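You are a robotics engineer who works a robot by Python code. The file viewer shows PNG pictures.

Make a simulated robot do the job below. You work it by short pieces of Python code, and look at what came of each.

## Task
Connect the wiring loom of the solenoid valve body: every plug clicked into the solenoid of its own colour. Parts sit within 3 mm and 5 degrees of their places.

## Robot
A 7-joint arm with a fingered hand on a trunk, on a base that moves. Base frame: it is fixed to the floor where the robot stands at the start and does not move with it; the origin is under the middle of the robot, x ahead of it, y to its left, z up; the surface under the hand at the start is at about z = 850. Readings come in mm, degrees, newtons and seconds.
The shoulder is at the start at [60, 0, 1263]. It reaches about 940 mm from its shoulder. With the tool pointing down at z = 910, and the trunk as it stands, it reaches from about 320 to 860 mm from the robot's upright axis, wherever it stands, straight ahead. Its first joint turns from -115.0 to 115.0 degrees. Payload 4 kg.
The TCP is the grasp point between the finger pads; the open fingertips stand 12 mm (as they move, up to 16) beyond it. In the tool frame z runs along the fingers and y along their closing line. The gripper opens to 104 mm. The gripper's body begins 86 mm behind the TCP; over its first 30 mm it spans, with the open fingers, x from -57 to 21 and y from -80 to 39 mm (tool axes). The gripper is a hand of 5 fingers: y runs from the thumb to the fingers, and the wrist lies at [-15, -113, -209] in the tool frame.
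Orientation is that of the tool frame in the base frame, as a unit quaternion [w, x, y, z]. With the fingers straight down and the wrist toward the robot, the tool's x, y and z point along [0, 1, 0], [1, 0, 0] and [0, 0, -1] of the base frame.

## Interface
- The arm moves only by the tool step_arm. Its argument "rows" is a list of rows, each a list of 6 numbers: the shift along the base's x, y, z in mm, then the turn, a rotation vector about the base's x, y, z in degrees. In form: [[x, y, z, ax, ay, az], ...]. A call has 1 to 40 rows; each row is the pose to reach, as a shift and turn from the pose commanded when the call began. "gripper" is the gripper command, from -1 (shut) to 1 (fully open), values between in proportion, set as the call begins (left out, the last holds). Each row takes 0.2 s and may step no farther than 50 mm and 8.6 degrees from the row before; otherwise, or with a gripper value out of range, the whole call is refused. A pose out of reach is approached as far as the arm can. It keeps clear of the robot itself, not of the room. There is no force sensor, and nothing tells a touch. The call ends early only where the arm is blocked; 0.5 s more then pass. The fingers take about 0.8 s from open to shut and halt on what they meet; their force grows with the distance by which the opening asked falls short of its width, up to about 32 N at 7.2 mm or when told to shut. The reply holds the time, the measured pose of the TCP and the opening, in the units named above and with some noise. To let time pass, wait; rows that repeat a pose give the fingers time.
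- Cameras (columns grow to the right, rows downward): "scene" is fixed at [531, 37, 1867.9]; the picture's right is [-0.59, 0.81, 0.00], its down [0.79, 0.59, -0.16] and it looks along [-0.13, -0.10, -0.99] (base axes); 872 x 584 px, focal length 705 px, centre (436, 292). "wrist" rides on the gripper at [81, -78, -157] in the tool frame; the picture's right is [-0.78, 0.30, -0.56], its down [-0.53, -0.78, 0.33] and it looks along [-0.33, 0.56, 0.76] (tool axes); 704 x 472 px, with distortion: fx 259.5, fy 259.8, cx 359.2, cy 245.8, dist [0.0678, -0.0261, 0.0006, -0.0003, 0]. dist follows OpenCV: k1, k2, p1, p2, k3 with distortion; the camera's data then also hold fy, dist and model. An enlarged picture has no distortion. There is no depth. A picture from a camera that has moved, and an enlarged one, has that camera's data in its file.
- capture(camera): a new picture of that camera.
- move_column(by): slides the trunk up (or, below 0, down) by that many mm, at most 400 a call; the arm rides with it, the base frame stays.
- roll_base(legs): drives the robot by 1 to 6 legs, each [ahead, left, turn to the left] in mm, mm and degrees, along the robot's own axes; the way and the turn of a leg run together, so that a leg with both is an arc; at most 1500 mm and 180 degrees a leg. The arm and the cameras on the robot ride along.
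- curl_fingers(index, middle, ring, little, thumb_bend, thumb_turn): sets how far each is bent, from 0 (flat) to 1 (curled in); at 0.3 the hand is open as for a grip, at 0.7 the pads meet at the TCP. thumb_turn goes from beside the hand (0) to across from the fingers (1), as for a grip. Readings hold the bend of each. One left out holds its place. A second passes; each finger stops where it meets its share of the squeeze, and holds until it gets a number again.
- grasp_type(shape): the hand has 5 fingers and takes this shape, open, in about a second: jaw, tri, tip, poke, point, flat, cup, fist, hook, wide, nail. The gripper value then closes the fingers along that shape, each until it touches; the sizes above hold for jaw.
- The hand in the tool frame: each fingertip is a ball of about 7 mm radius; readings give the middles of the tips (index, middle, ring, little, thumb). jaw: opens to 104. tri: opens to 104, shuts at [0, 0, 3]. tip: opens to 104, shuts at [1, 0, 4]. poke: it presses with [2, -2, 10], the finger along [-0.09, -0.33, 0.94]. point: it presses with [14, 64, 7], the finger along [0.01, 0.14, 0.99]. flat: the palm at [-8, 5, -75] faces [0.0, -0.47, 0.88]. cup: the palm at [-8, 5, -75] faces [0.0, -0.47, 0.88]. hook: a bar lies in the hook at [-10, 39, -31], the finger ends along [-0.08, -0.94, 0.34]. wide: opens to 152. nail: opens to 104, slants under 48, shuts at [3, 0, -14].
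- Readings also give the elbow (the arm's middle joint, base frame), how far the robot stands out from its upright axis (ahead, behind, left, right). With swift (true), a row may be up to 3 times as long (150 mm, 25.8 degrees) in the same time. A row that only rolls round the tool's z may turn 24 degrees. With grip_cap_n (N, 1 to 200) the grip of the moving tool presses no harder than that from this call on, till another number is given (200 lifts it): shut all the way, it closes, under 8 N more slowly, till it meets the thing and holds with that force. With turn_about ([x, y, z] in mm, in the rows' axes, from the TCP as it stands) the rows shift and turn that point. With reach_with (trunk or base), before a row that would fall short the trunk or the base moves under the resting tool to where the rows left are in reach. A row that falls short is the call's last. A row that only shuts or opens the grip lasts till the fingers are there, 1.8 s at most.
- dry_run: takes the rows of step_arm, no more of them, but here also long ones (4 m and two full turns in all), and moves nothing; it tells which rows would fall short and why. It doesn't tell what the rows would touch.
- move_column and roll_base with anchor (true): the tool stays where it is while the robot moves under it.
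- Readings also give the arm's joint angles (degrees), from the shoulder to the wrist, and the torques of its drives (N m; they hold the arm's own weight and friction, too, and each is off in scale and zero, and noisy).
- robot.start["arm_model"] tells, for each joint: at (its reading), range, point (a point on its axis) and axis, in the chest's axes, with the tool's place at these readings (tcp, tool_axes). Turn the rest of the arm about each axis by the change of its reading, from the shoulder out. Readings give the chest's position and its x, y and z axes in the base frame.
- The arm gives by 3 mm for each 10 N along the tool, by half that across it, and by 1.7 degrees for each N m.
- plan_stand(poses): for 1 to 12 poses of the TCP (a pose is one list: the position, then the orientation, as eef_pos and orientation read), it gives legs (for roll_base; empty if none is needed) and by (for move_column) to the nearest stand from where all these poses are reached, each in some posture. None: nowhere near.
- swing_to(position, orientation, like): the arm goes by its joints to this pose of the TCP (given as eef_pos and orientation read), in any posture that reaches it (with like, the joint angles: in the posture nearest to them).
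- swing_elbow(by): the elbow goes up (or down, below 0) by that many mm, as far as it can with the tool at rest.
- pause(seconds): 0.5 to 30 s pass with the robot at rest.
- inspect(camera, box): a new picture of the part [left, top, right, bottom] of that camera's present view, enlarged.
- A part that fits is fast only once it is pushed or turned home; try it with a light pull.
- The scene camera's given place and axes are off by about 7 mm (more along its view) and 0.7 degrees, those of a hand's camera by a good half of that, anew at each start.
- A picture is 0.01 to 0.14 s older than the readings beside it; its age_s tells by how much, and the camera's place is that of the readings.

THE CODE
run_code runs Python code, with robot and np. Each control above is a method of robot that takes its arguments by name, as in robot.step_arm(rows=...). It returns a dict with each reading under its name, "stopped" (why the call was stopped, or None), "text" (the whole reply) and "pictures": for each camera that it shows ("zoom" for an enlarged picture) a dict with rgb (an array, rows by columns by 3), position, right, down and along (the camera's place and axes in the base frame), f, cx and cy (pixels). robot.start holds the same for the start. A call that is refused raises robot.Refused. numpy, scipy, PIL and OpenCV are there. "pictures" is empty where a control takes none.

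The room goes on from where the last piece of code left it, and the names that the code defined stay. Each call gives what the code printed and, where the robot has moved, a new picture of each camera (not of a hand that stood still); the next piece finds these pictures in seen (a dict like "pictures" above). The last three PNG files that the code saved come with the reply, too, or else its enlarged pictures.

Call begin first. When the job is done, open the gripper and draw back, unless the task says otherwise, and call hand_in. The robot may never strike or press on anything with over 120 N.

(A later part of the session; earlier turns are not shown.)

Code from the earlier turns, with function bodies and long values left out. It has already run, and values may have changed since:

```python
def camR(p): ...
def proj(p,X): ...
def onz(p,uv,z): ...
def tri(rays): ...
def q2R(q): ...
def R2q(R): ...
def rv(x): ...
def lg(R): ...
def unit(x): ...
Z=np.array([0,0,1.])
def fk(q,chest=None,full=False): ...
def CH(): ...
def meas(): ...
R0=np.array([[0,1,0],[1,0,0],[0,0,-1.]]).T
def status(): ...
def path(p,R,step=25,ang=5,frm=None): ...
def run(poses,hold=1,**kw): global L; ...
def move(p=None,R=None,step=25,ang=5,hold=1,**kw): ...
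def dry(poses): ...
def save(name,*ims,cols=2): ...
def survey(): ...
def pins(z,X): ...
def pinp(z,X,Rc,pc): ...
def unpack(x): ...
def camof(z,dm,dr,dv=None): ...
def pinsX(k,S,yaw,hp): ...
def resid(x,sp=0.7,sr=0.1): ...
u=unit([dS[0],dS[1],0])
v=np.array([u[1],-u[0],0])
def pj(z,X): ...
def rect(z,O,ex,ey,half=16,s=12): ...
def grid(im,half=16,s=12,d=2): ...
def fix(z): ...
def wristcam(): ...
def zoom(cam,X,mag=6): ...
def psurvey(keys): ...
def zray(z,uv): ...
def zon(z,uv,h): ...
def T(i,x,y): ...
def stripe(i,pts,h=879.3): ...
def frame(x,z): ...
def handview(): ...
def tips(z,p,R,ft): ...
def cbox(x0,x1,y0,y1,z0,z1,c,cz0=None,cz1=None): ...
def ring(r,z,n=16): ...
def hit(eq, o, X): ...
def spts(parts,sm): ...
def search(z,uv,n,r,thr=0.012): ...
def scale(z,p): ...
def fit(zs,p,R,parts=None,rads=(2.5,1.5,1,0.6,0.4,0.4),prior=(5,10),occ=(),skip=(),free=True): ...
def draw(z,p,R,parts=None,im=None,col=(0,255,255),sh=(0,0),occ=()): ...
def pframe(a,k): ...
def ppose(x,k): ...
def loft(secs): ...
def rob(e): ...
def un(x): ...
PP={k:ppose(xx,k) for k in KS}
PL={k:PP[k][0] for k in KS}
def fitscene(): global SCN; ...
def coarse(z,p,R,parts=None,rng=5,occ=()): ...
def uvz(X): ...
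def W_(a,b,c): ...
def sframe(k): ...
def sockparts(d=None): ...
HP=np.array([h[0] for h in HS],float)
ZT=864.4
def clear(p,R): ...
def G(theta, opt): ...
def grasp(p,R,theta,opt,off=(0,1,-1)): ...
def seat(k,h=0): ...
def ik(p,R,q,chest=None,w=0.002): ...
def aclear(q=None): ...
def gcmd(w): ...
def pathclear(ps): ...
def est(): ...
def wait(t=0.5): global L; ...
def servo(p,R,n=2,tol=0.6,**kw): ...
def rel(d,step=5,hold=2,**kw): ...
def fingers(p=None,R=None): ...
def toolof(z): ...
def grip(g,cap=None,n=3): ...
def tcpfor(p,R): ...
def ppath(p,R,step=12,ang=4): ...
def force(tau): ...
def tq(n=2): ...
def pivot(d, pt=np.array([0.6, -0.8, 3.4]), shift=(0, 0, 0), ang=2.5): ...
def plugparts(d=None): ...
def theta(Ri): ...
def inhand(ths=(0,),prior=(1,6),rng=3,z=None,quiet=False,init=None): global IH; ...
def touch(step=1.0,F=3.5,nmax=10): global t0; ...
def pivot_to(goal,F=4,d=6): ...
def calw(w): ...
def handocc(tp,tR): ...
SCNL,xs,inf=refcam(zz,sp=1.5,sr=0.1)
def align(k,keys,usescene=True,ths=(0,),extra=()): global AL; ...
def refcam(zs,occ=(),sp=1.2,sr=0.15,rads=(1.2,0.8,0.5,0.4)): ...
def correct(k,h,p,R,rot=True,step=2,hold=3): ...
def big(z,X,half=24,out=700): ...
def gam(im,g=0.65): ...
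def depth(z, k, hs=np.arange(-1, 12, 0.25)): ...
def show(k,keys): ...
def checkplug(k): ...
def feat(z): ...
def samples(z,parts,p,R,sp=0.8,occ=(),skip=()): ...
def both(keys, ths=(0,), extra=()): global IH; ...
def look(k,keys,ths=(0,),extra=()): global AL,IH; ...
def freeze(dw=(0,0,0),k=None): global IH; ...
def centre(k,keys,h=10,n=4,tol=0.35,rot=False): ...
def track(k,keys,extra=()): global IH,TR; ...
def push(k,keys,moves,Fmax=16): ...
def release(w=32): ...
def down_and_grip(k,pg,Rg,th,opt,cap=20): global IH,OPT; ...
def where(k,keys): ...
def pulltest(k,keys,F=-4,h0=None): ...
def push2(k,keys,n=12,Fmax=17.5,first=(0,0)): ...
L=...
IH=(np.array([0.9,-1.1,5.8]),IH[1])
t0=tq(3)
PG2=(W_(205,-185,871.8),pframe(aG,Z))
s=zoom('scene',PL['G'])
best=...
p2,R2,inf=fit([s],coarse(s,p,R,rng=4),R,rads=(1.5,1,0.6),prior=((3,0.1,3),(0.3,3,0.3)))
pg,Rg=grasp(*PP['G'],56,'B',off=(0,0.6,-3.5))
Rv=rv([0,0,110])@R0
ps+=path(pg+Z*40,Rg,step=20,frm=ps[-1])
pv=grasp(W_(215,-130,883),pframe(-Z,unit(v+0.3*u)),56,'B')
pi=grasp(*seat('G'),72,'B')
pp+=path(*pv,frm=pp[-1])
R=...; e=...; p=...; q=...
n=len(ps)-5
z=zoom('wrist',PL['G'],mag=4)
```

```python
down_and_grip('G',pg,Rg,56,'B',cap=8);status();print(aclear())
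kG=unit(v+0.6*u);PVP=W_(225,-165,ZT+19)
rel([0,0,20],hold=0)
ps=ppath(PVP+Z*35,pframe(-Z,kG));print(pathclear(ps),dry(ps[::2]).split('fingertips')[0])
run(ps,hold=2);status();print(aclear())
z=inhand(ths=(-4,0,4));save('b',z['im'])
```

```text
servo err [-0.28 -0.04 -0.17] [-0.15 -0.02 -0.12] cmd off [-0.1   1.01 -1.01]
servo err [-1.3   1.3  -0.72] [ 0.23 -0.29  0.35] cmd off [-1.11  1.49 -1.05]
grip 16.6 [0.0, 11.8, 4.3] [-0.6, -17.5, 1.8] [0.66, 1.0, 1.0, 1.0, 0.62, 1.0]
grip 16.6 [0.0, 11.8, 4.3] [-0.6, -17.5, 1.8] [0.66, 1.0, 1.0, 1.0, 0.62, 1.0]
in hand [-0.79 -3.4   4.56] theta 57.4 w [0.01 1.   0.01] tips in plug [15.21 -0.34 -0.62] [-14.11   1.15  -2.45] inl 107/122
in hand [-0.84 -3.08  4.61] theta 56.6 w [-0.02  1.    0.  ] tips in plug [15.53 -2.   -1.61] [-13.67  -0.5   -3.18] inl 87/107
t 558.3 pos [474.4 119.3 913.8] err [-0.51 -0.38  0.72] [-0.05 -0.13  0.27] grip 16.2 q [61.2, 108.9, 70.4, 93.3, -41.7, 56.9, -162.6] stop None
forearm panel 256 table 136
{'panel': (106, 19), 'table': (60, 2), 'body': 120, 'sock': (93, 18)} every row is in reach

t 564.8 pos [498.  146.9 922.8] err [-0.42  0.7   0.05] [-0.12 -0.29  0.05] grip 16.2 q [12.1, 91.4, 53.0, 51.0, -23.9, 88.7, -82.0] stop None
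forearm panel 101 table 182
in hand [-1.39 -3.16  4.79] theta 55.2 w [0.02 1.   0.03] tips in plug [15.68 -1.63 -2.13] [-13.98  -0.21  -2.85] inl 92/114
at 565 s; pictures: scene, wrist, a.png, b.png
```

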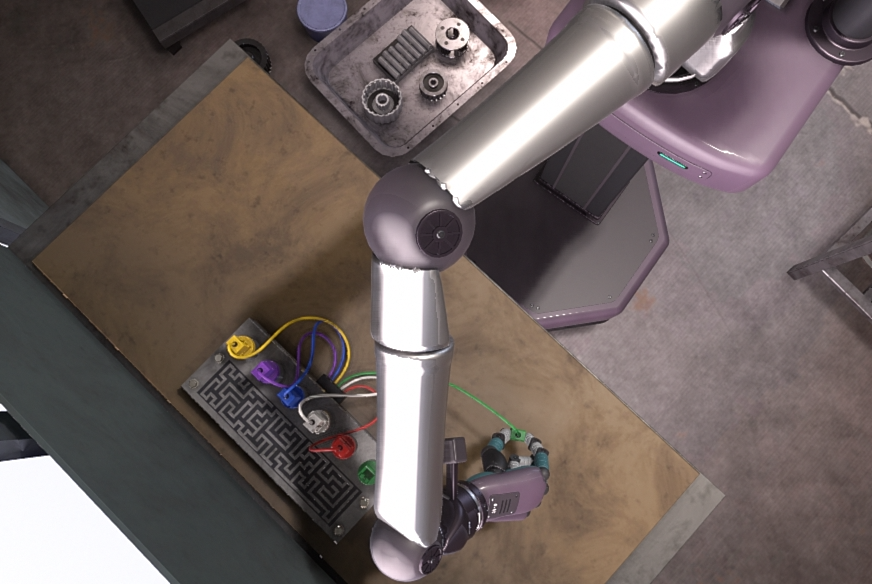

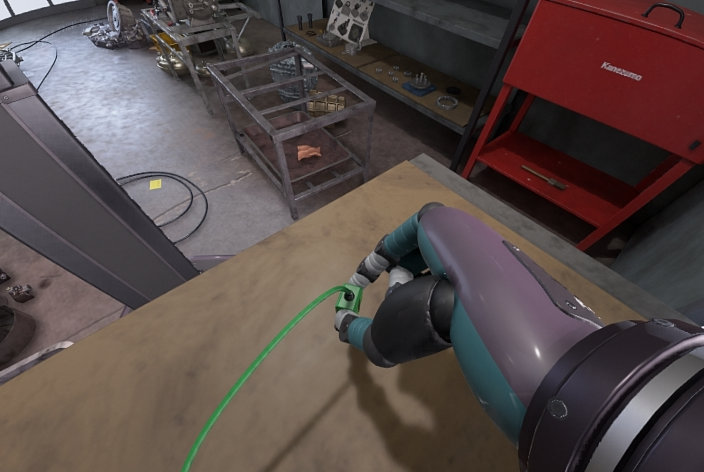

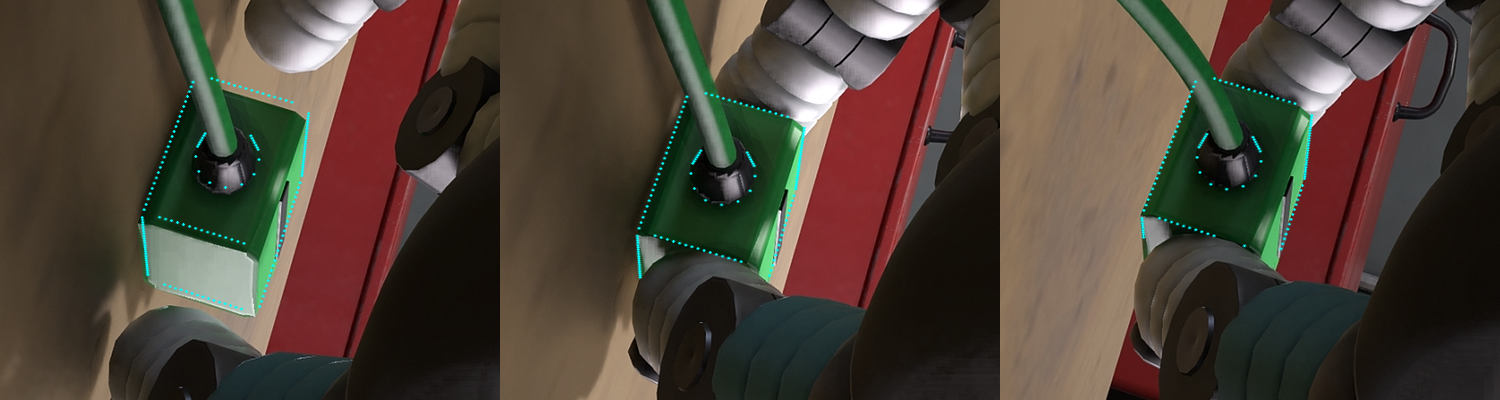

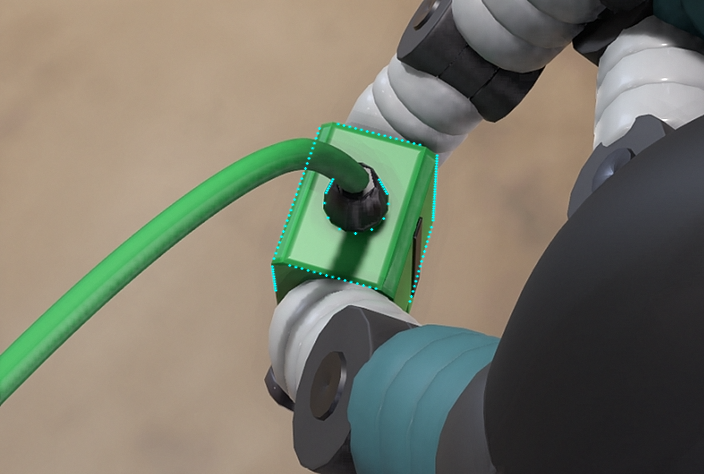

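```python
run(ppath(PVP+Z*4,pframe(-Z,kG),step=8),hold=2);z=inhand()
touch(step=1.2,F=4)
def pivot_to(goal,F=5.5,d=6):
    lean=0
    for i in range(10):
        th=theta(IH[1])
        if th>goal-1: break
        dd=min(d,goal-th+1);f=force(tq(2)-t0);ft=np.array(L['fingertips'])
        run(pivot(dd,pt=(ft[0]+ft[4])/2,shift=Z*float(np.clip((f[2]-F)/2.5,-1,1))+kG*float(np.clip(lean*15,-1,1.5))),hold=2)
        z=inhand(ths=(dd*0.9,dd*0.4));lean=z['plug'][1][:,2]@kG;print('   F',f,'lean %.1f'%np.degrees(lean))
        if abs(lean)>0.2: print('leaning');break
    return z
z=pivot_to(88);save('a',z['im'])
```

```text
in hand [-1.3  -3.16  4.82] theta 55.1 w [0.01 1.   0.03] tips in plug [15.66 -1.64 -2.2 ] [-14.    -0.02  -2.73] inl 95/114
touch F [0.04 0.88 4.07] cmd plug z 880.2
in hand [-0.05 -3.11  3.85] theta 59.9 w [-0.01  1.   -0.  ] tips in plug [14.99 -2.11 -0.54] [-13.7    0.45  -2.39] inl 95/118
   F [-0.28  1.03  3.48] lean 1.0
in hand [ 1.04 -4.02  2.67] theta 66.0 w [-0.03  1.    0.01] tips in plug [16.03  0.06  0.16] [-12.79   0.8   -0.64] inl 94/110
   F [0.24 0.04 6.59] lean 0.7
in hand [ 0.73 -3.05  4.15] theta 72.7 w [0.01 1.   0.  ] tips in plug [15.25 -0.07 -0.3 ] [-13.65  -0.24  -1.15] inl 97/113
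   F [-0.92 -0.73  5.24] lean 0.5
in hand [ 0.44 -2.57  5.2 ] theta 75.6 w [ 0.01  1.   -0.02] tips in plug [14.8  -0.18 -1.06] [-14.07  -0.26  -2.54] inl 111/134
   F [-1.14 -1.61  6.51] lean 3.3
in hand [ 0.93 -2.39  4.65] theta 82.2 w [-0.02  1.   -0.01] tips in plug [15.51  0.05 -0.67] [-14.07   0.74  -2.04] inl 111/135
   F [-1.44 -2.77  5.46] lean 2.8
in hand [ 1.49 -2.61  4.57] theta 89.8 w [-0.02  1.    0.01] tips in plug [15.72  0.56 -0.93] [-13.89   0.8   -1.92] inl 90/134
   F [-1.41 -3.11  6.83] lean 1.1
at 584 s; pictures: scene, wrist, a.png
```

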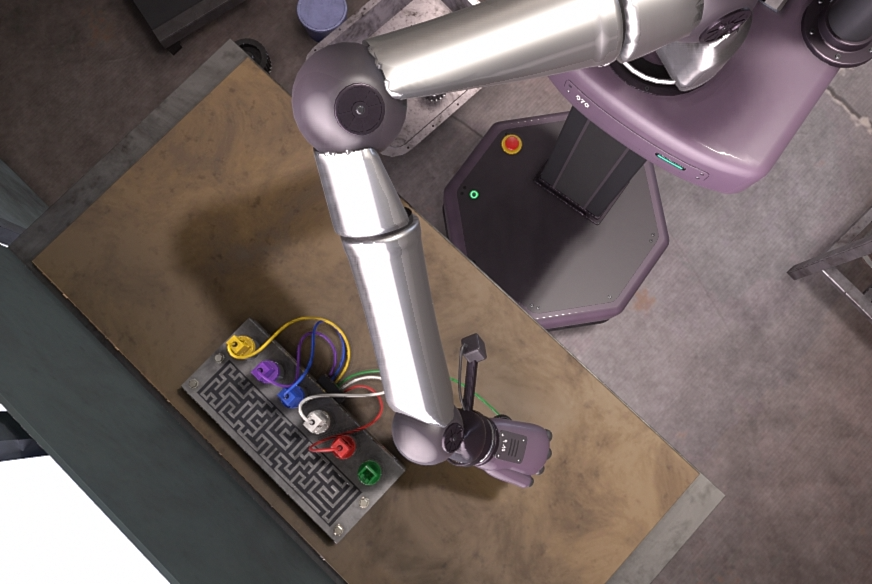

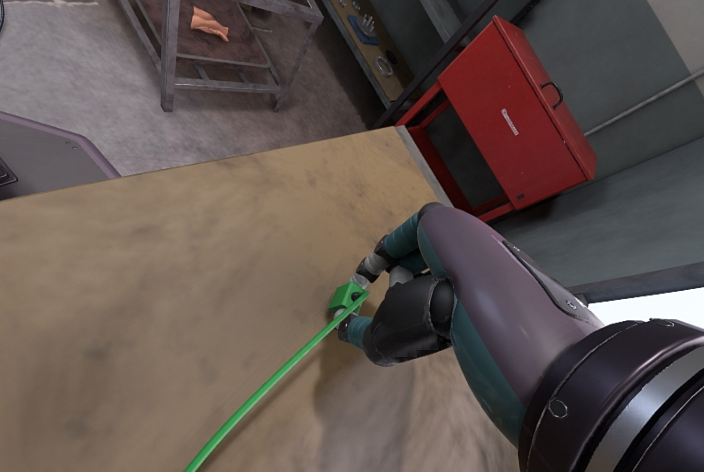

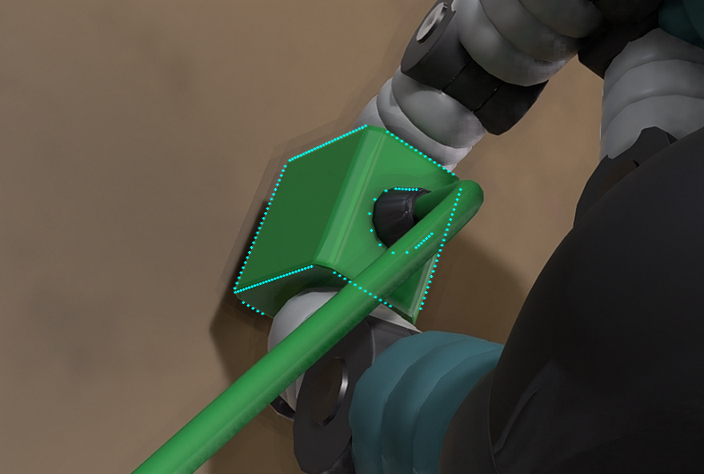

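```python
rel([0,0,10],step=2);z1=inhand(ths=(-18,-13,-8,-3))
grip(-1,20,3);rel([0,0,60],step=12);z2=inhand(ths=(-3,0,3))
p,R=tcpfor(*seat('G'));print(clear(p,R),dry([(p+Z*30,R),(p-Z*12,R)]).split('fingertips')[0])
save('a',z1['im'],z2['im'])
```

```text
in hand [ 0.48 -2.49  4.99] theta 78.5 w [-0.01  1.    0.  ] tips in plug [15.58 -0.06 -1.26] [-14.02  -0.23  -1.13] inl 110/135
grip 12.5 [0.5, 12.3, 4.2] [-0.9, -14.6, 2.6] [0.65, 1.0, 1.0, 1.0, 0.63, 1.0]
in hand [-0.32 -1.66  5.78] theta 77.8 w [0.02 1.   0.03] tips in plug [13.91 -0.16 -2.12] [-14.38   0.41  -4.  ] inl 102/137
{'panel': (53, 19), 'table': (107, 2), 'body': 61, 'sock': (6, 1)} every row is in reach
at 588 s; pictures: scene, wrist, a.png
```

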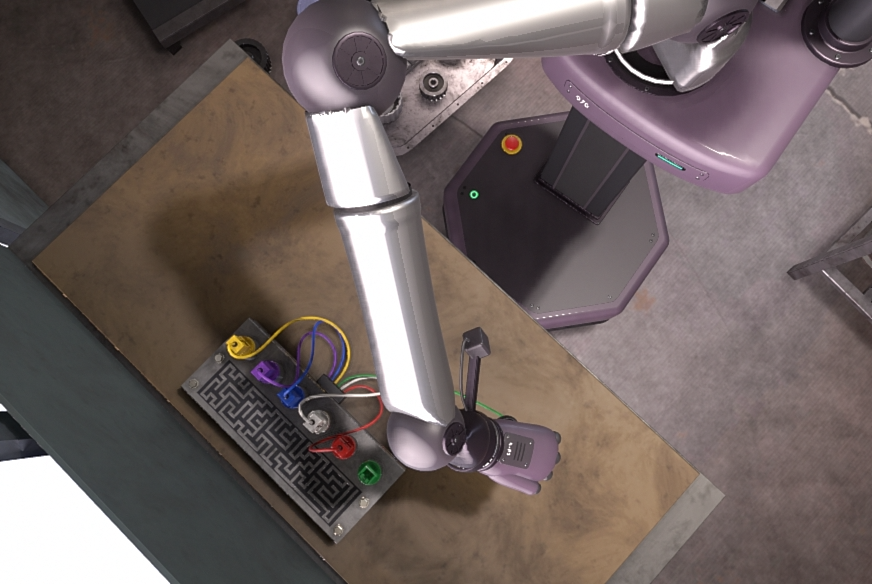

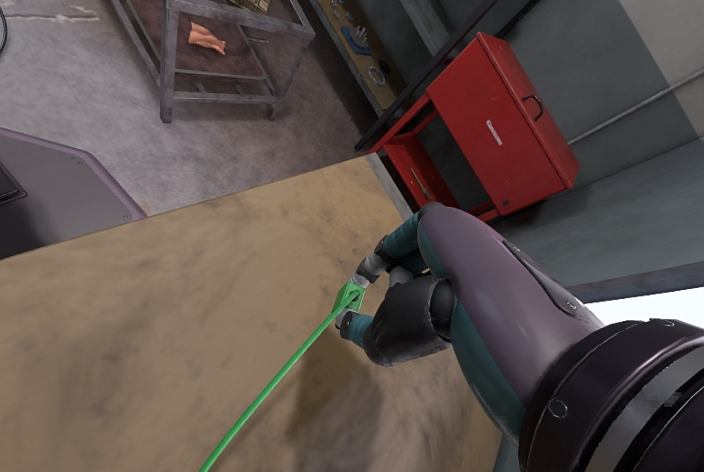

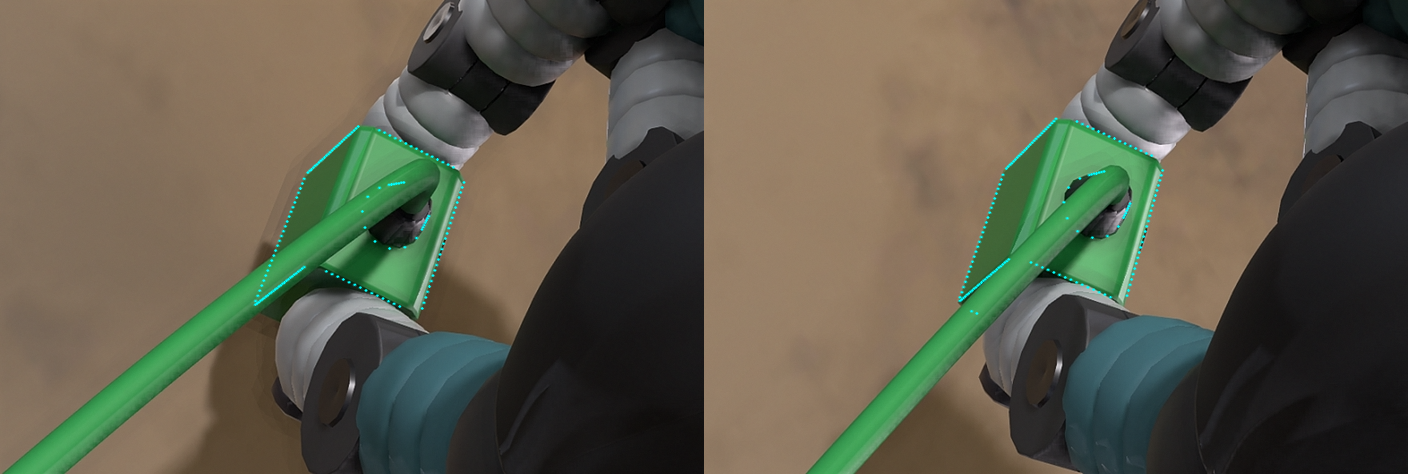

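```python
ps=ppath(W_(185,-100,1000),pframe(-Z,unit(v+0.2*u)));print(pathclear(ps));run(ps,hold=0)
ps=ppath(seat('G',30)[0]-20*v+20*u,seat('G')[1]);print(pathclear(ps),dry(ps).split('fingertips')[0])
run(ps,hold=2);status();print(aclear())
z=inhand(ths=(-3,0,3));s=zoom('scene',z['plug'][0],mag=4);s['Rc'],s['pc']=SCNL
save('a',z['im'],draw(s,*z['plug']))
```

```text
{'panel': (131, 19), 'table': (101, 2), 'body': 118, 'sock': (102, 1)}
{'panel': (73, 19), 'table': (137, 2), 'body': 91, 'sock': (36, 1)} every row is in reach

t 592.5 pos [630.9  37.8 998.2] err [-0.33  0.08 -0.48] [0.19 0.34 0.26] grip 12.2 q [31.4, 80.1, 56.2, 55.7, -17.6, 68.4, -77.8] stop None
forearm panel 68 table 289
in hand [ 0.27 -1.23  6.79] theta 79.5 w [-0.09  0.99  0.05] tips in plug [13.3  -0.74 -3.51] [-14.52  -0.09  -3.89] inl 109/132
at 593 s; pictures: scene, wrist, a.png
```

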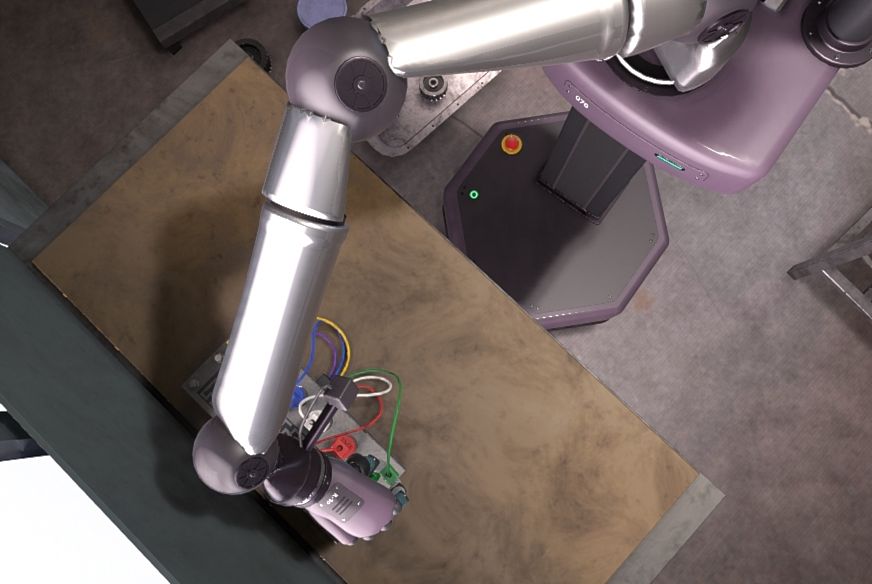

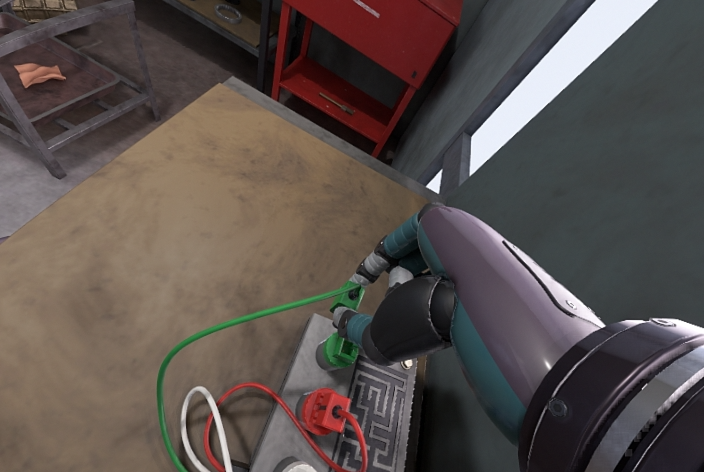

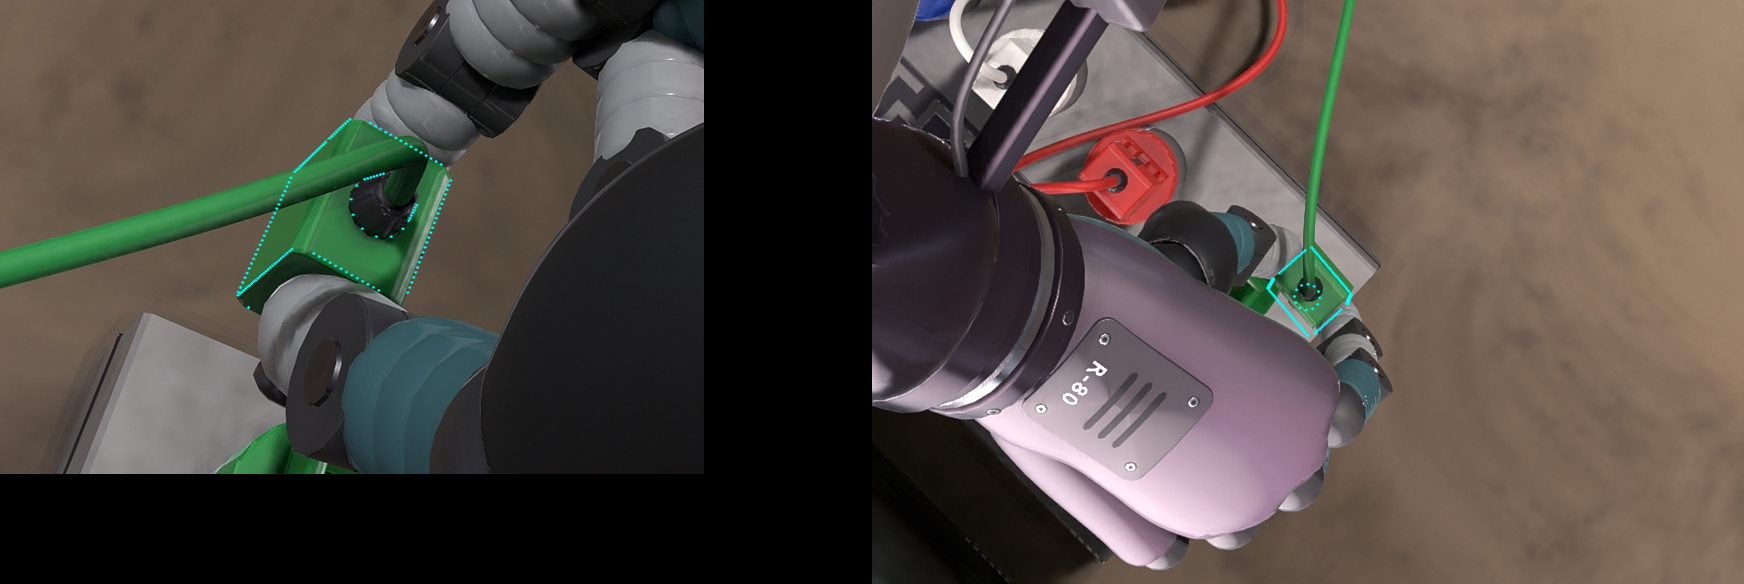

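```python
IHG=IH
ps=ppath(*seat('G',26),step=8);print(pathclear(ps));run(ps,hold=0)
run(ppath(*seat('G',15),step=5),hold=3);status()
EX=[(seat(k)[0],15) for k in 'BPYWR']
p,R=look('G','GRW',extra=EX)
```

```text
{'panel': (47, 19), 'table': (135, 2), 'body': 87, 'sock': (32, 1)}
t 595.1 pos [649.2  13.9 984.4] err [ 0.37 -0.7  -0.21] [-0.26  0.1  -0.2 ] grip 12.6 q [29.2, 84.7, 56.8, 44.9, -18.1, 75.9, -86.6] stop None
in hand [ 1.25 -1.9   5.44] theta 79.2 w [-0.03  1.    0.03] tips in plug [13.23 -0.51 -2.09] [-13.61  -0.16  -2.9 ] inl 95/128
cam corr [-2.38  0.55  0.01 -0.02 -0.01 -0.02] 144/172
wrist centre(w,k,up) [-2.02 -1.88 16.69] tip [-1.47 -1.81] rot(w,k,a) [-0.27  1.65 -2.92]
scene centre(w,k,up) [-2.29 -4.06 16.92] tip [-1.72 -3.67] rot(w,k,a) [-1.18  1.69 -1.84]
   inl 68 99
at 595 s; pictures: scene, wrist, a.png
```

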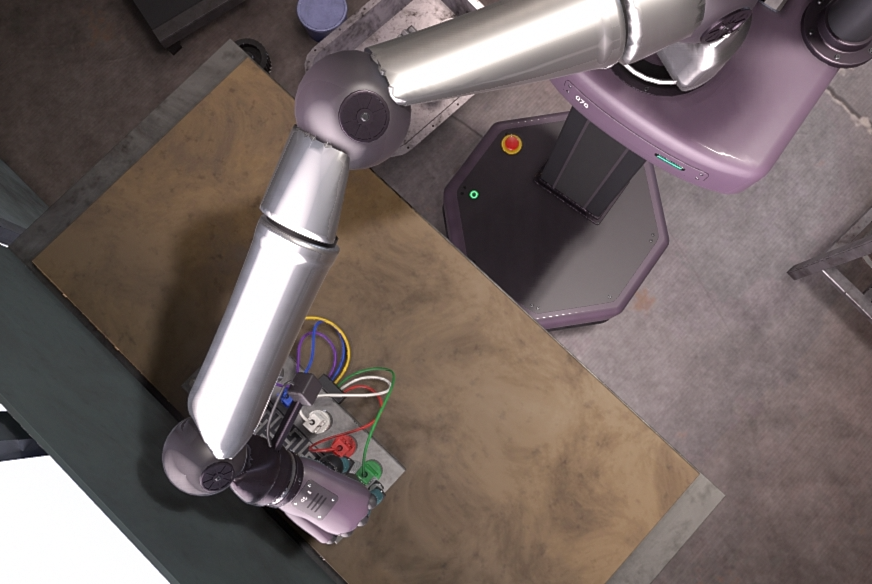

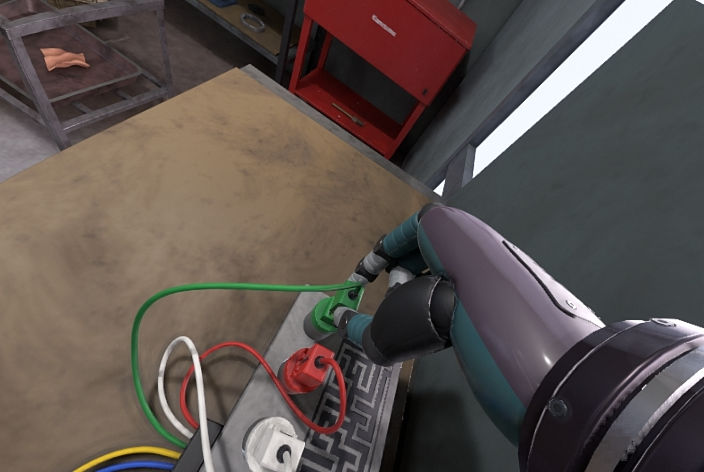

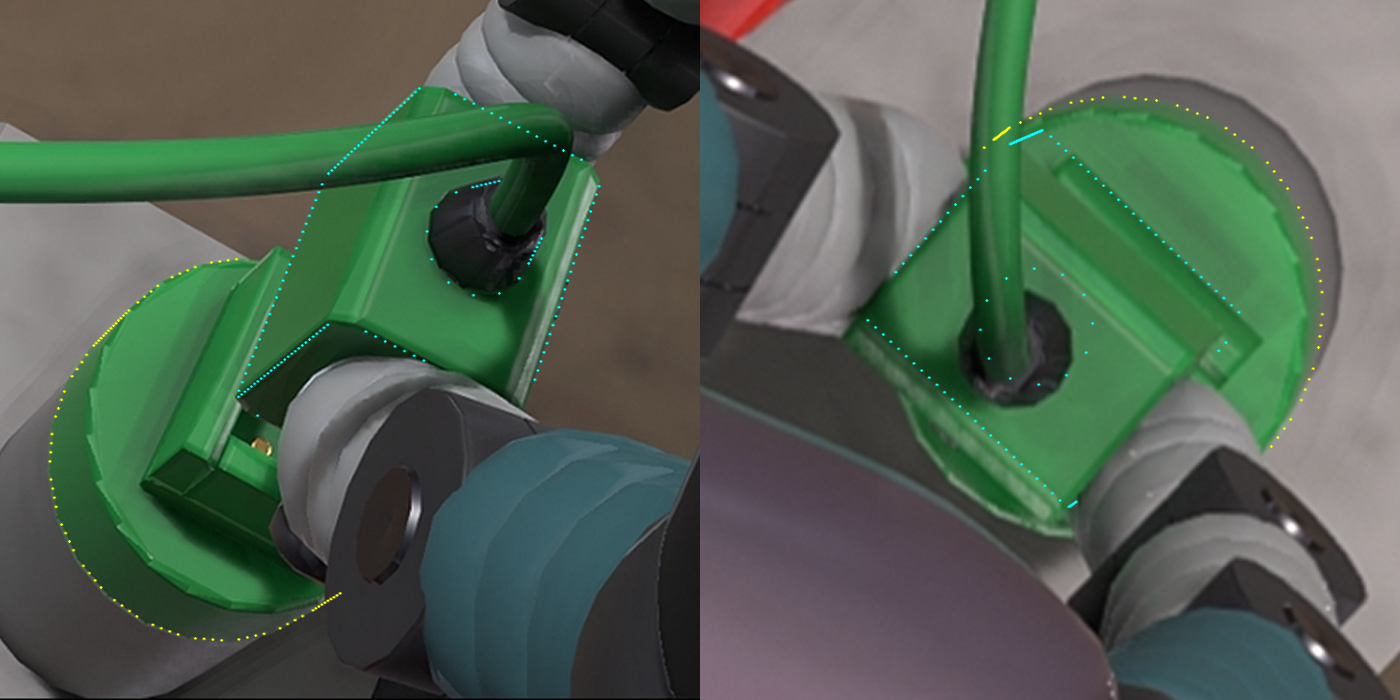

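```python
freeze((0,0,0),'G')
z=centre('G','GRW',h=11.5,rot=True)
sv=IH;p,R=look('G','GRW',extra=EX)
sb=big(AL['sz'],(p+seat('G')[0])/2,24);save('b',draw(sb,p,R))
```

```text
centre [-2.02 -1.88 16.69] tip [-1.47 -1.81] rot [-0.27  1.65 -2.92] 146/173
centre [ 0.32  0.14 12.02] tip [0.42 0.18] rot [-0.1   0.28 -0.33] 162/175
centre [ 0.44 -0.03 11.03] tip [ 0.55 -0.02] rot [-0.03  0.31 -0.34] 160/174
centre [-0.19  0.49 11.26] tip [-0.08  0.49] rot [ 0.01  0.33 -0.36] 160/172
in hand [ 1.31 -2.79  4.62] theta 78.8 w [0.01 1.   0.03] tips in plug [14.17 -0.19 -1.15] [-12.92  -0.08  -0.5 ] inl 106/133
cam corr [-2.25  0.69  0.44 -0.07 -0.03  0.02] 162/174
wrist centre(w,k,up) [-0.99  0.41 12.17] tip [-0.68  0.54] rot(w,k,a) [-0.41  0.95 -2.09]
scene centre(w,k,up) [-0.79  0.34 12.17] tip [-0.73  0.48] rot(w,k,a) [-0.43  0.17 -1.24]
   inl 76 115
at 600 s; pictures: scene, wrist, a.png, b.png
```

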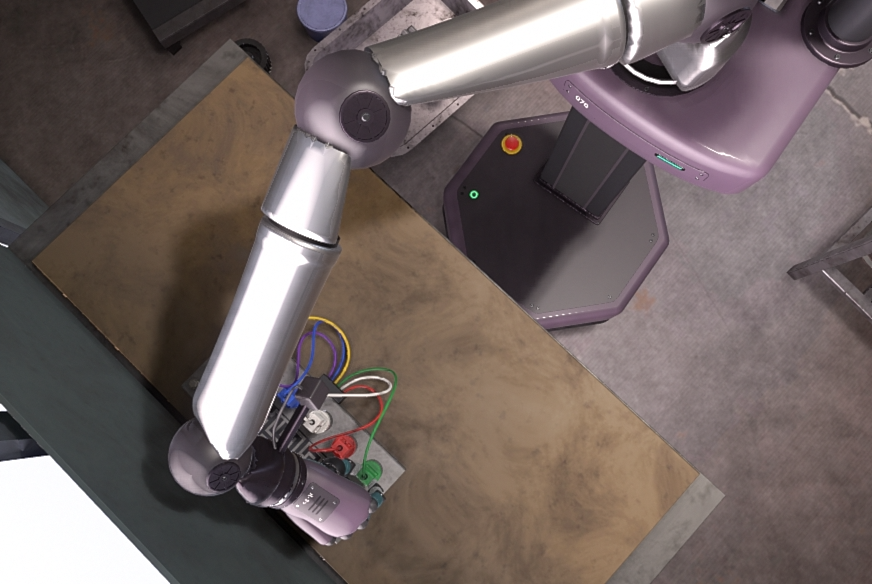

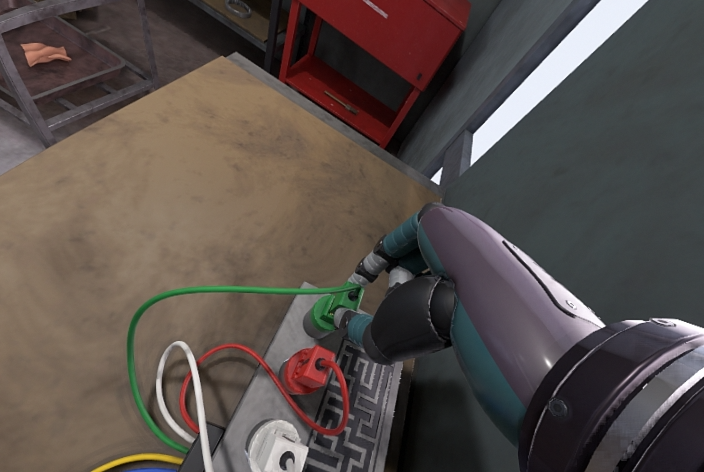

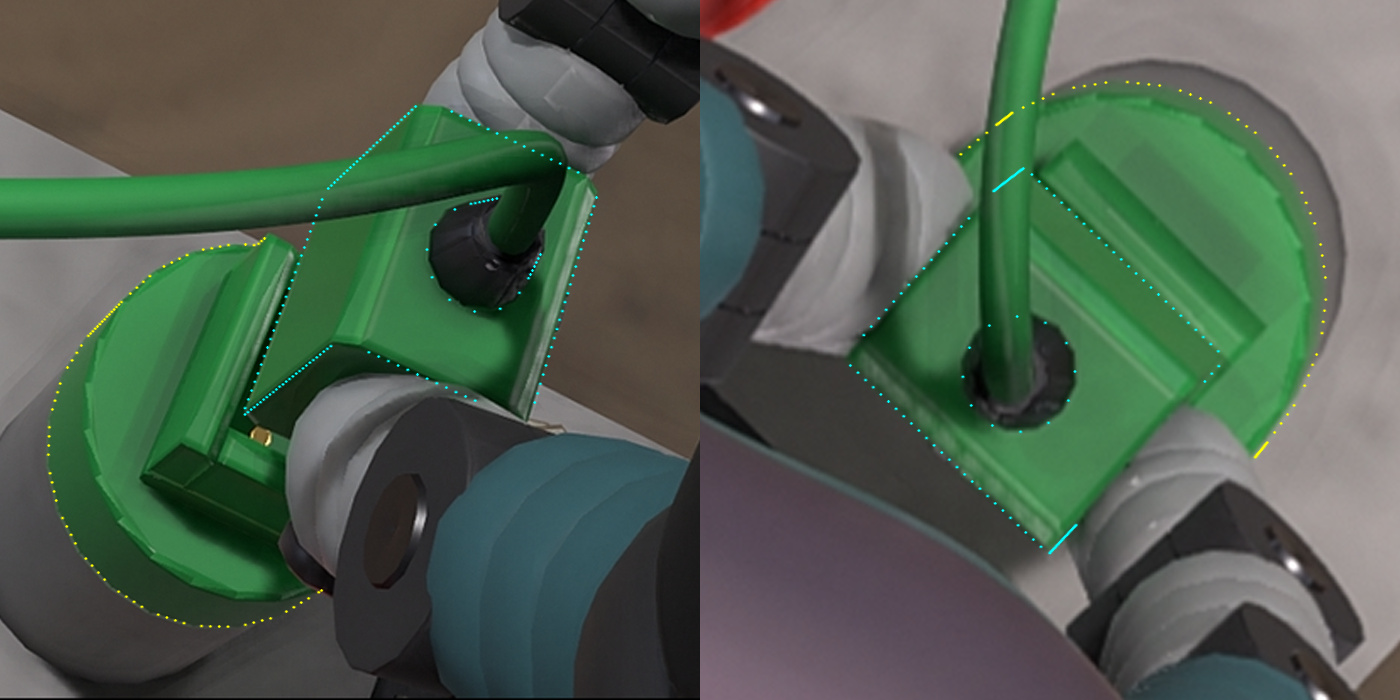

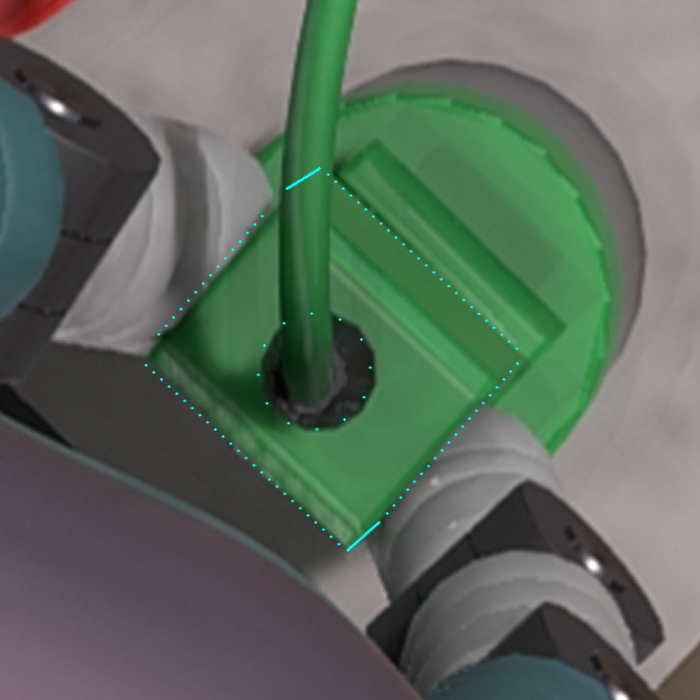

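```python
status()
print(EX.keys() if hasattr(EX,'keys') else len(EX))
```

```text
t 599.4 pos [651.5  15.2 980.6] err [ 1.18 -0.4   1.05] [0.32 0.07 0.17] grip 11.7 q [29.1, 84.5, 56.0, 46.0, -18.2, 73.4, -84.3] stop None
5
at 600 s; pictures: none, as the robot has not moved
```

```python
freeze((0.1,0,0),'G')
z=centre('G','GRW',h=10.5)
p,R=look('G','GRW',extra=EX)
```

```text
centre [-0.89  0.41 12.18] tip [-0.58  0.54] rot [-0.41  0.95 -2.09] 162/174
centre [ 0.08 -0.73  9.75] tip [ 0.39 -0.6 ] rot [-0.42  0.93 -2.11] 153/164
centre [-0.52 -0.27 10.81] tip [-0.21 -0.13] rot [-0.45  0.92 -2.05] 157/172
in hand [ 1.1  -2.44  4.9 ] theta 78.3 w [0.   1.   0.02] tips in plug [13.72 -0.23 -1.3 ] [-12.3   -0.08  -2.16] inl 97/124
cam corr [-1.63  0.13  0.38 -0.08 -0.02  0.11] 157/171
wrist centre(w,k,up) [-0.25 -0.13 10.51] tip [0.24 0.17] rot(w,k,a) [-0.91  1.44 -1.64]
scene centre(w,k,up) [-0.34 -0.28 10.5 ] tip [-0.08 -0.13] rot(w,k,a) [-0.44  0.76 -0.68]
   inl 75 113
at 601 s; pictures: scene, wrist, a.png
```

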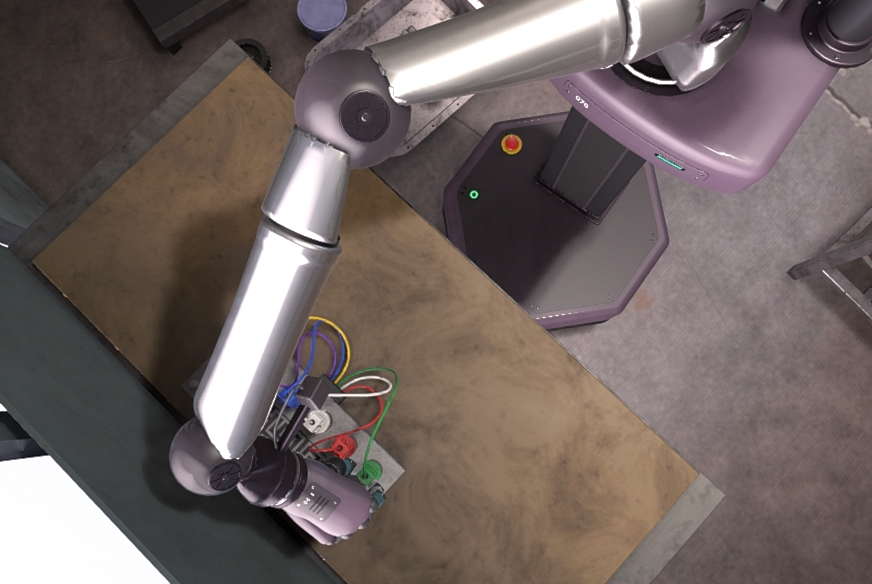

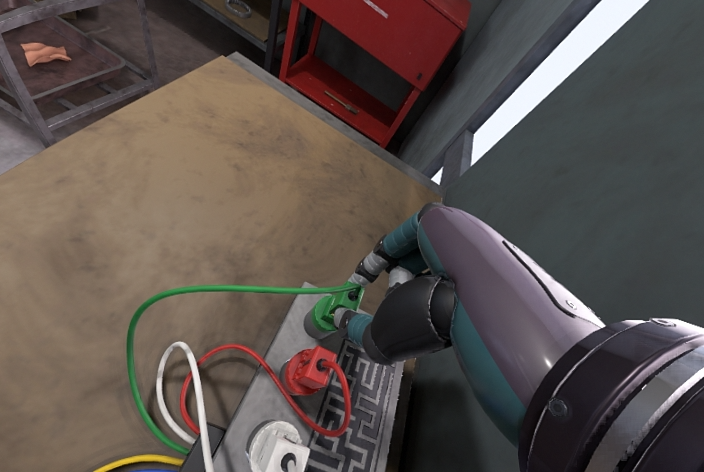

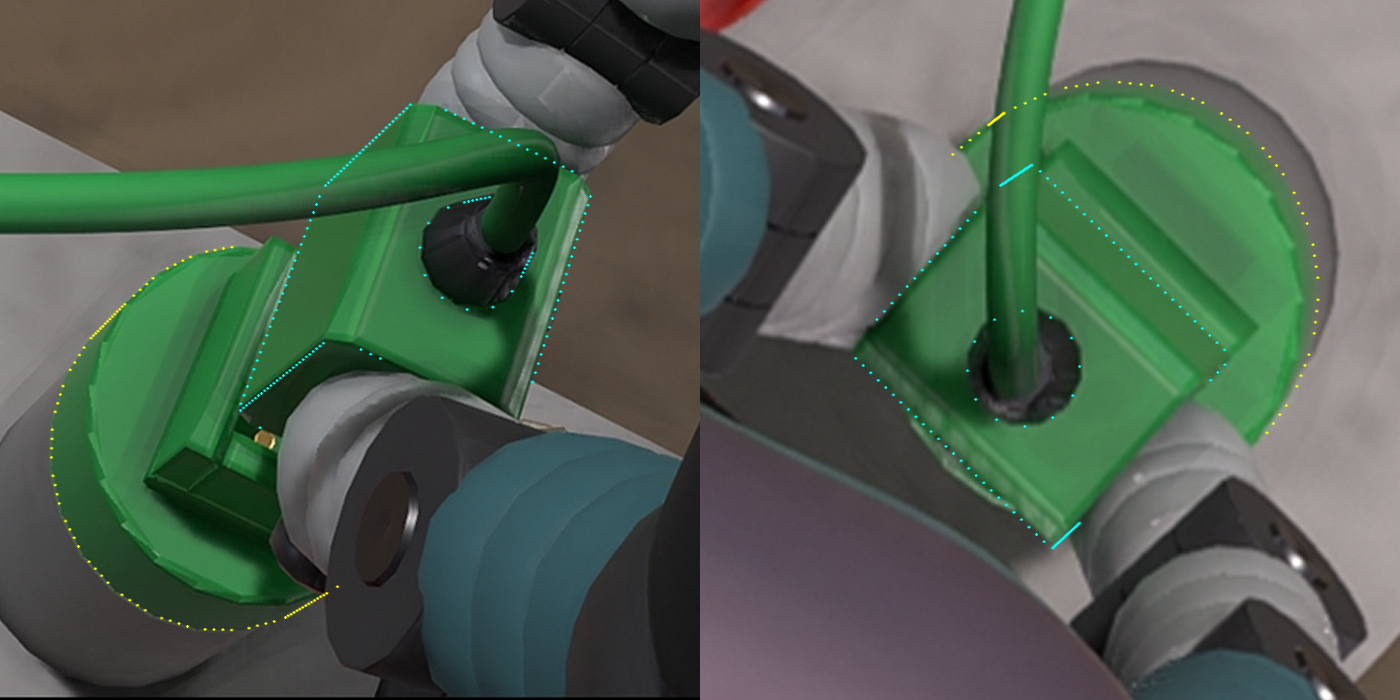

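```python
freeze((0,0,0),'G')
t0=tq(3); TR=seat('G',9)
z=push('G','GRW',[(0,0,-1.5)]*6,Fmax=6)
```

```text
plug [-0.46  0.5   8.07] tip [-0.65  0.48] rot [ 0.1 -0.6 -1.1] inl 97/125 | hand [-0.82  0.22  9.3 ] F [-0.1  0.2  0.4] (8.0, 0.5, 0.23)
plug [-0.51 -0.48  7.19] tip [-0.13  0.09] rot [-1.7  1.1 -1.5] inl 99/124 | hand [-0.92 -0.73  7.79] F [1.  0.2 2. ] (6.0, -0.25, 0.2)
plug [-0.17 -0.25  6.04] tip [0.1  0.21] rot [-1.4  0.8 -1.4] inl 100/124 | hand [-0.79 -0.58  6.95] F [ 0.7 -0.   2.6] (5.5, -0.25, 0.21)
plug [-0.09  0.17  5.5 ] tip [0.31 0.34] rot [-0.5  1.2 -1.1] inl 102/125 | hand [-0.77 -0.08  6.46] F [ 0.7 -0.3  4.1] (5.5, 0.25, 0.23)
plug [-0.11  0.51  5.14] tip [0.23 0.3 ] rot [ 0.6  1.  -0.8] inl 94/119 | hand [-0.87  0.41  5.97] F [ 1.  -0.4  6. ] (5.25, 0.5, 0.25)
at 608 s; pictures: scene, wrist, a.png
```

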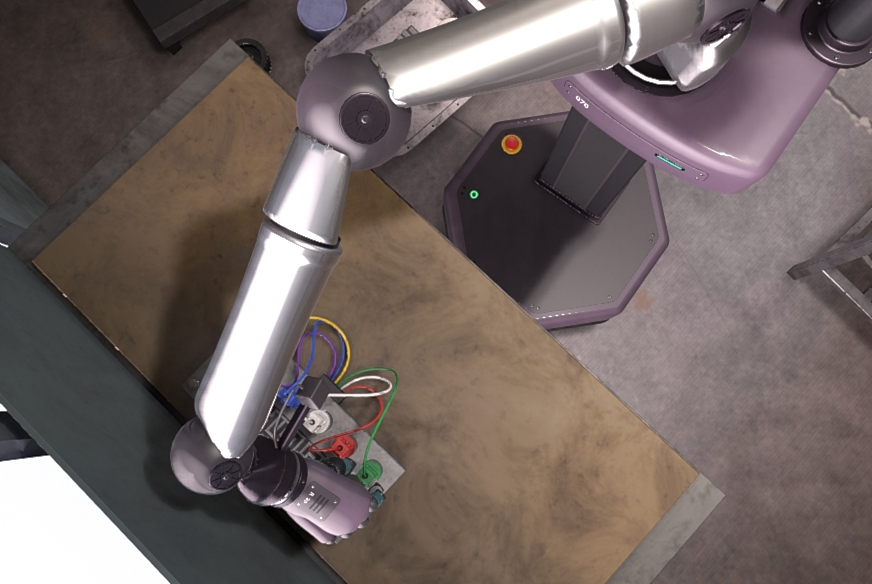

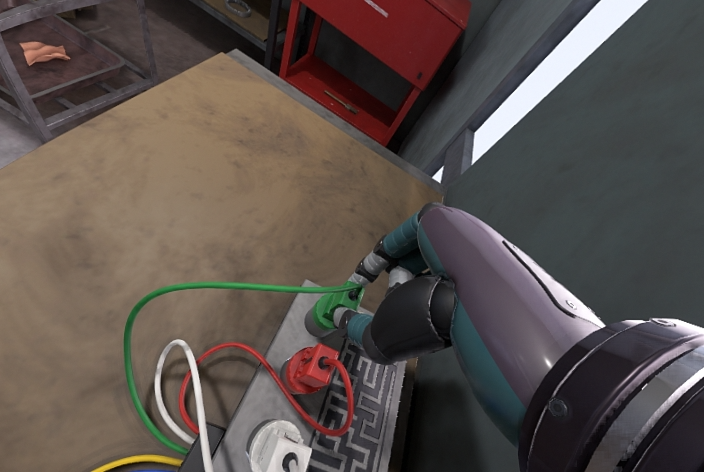

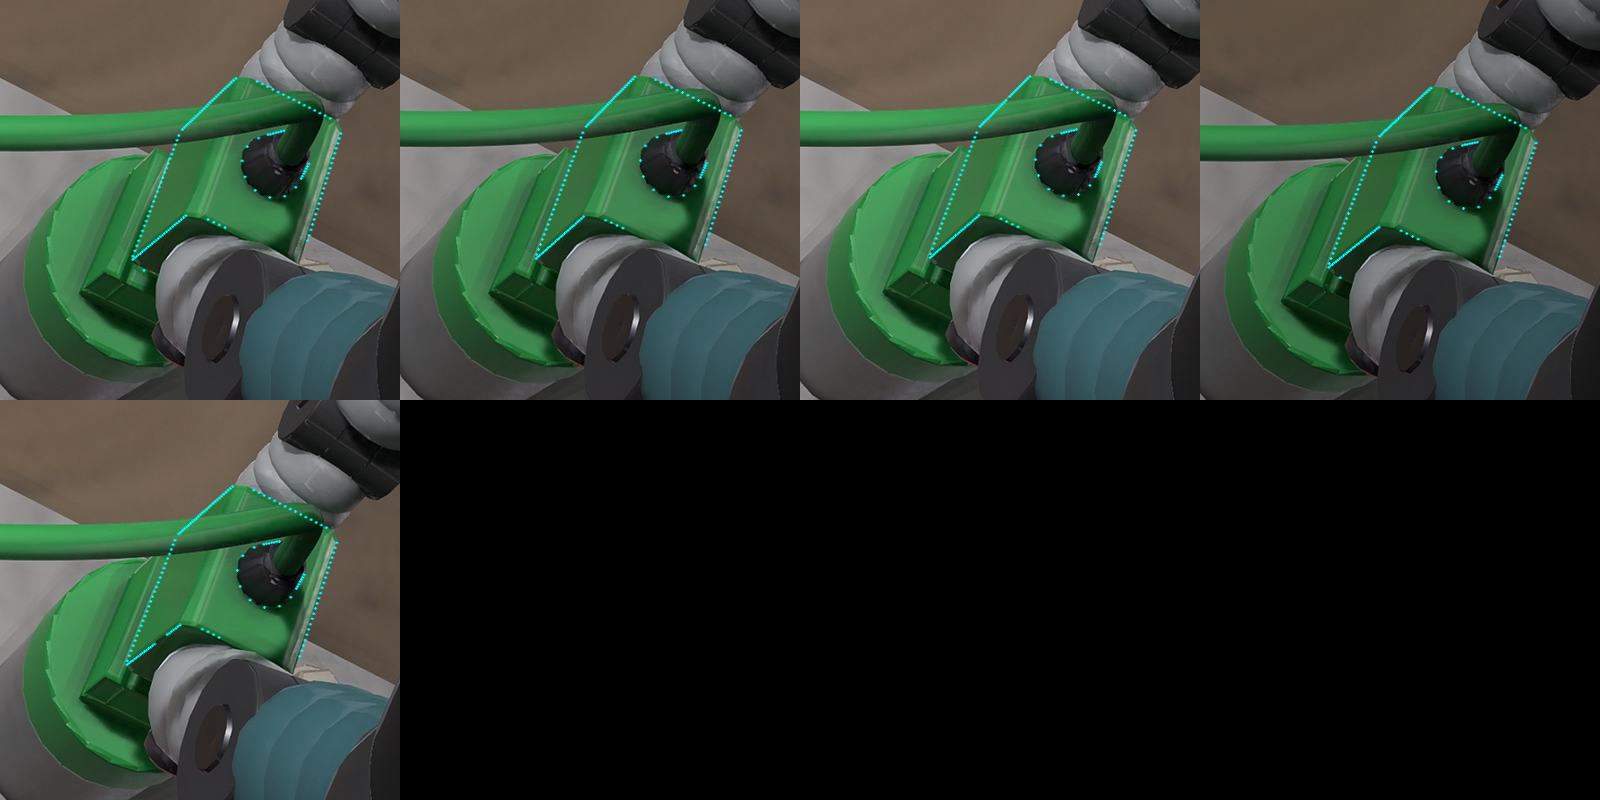

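```python
z=push2('G','GRW',Fmax=16)
```

```text
plug [-0.1   0.    4.77] tip [0.25 0.26] rot [-0.8  1.  -0.8] inl 92/119 | hand [-0.88 -0.14  5.35] F [ 1.  -0.4  7.5]
plug [-0.02  0.1   3.84] tip [0.23 0.23] rot [-0.4  0.8 -0. ] inl 99/124 | hand [-0.6   0.22  4.02] F [ 0.3 -0.4  9.2]
plug [0.11 0.47 3.47] tip [0.39 0.29] rot [0.5 0.8 0.2] inl 95/124 | hand [-0.55  0.5   3.74] F [ 0.1 -0.9 10. ]
plug [0.16 0.82 3.08] tip [0.44 0.38] rot [ 1.3  0.8 -0.2] inl 97/124 | hand [-0.53  0.82  3.36] F [-0.3 -1.1 11.3]
plug [-1.43 -0.47  2.03] tip [-1.19 -0.6 ] rot [ 0.4  0.7 -0.7] inl 97/128 | hand [-0.69  0.19 -0.15] F [ 0.7 -1.2 10.1]
plug [-1.09 -0.22  0.59] tip [-1.01 -0.42] rot [ 0.6  0.3 -0.4] inl 93/126 | hand [-0.55  0.29 -0.85] F [ 0.1 -1.  10.5]
plug [-0.45 -0.1  -0.31] tip [-0.34 -0.17] rot [ 0.2  0.3 -0.6] inl 100/136 | hand [-0.57  0.07 -1.18] F [ 0.8 -0.3 12.2]
plug [-0.49 -0.12 -0.19] tip [-0.56 -0.17] rot [ 0.2 -0.2 -0.5] inl 95/133 | hand [-0.49  0.12 -1.46] F [ 0.3 -0.8 14.7]
plug [-0.18 -0.02 -0.49] tip [-0.38 -0.1 ] rot [ 0.2 -0.6 -0.8] inl 95/127 | hand [-0.46  0.04 -1.8 ] F [ 0.5 -0.7 16. ]
at 620 s; pictures: scene, wrist, a.png
```

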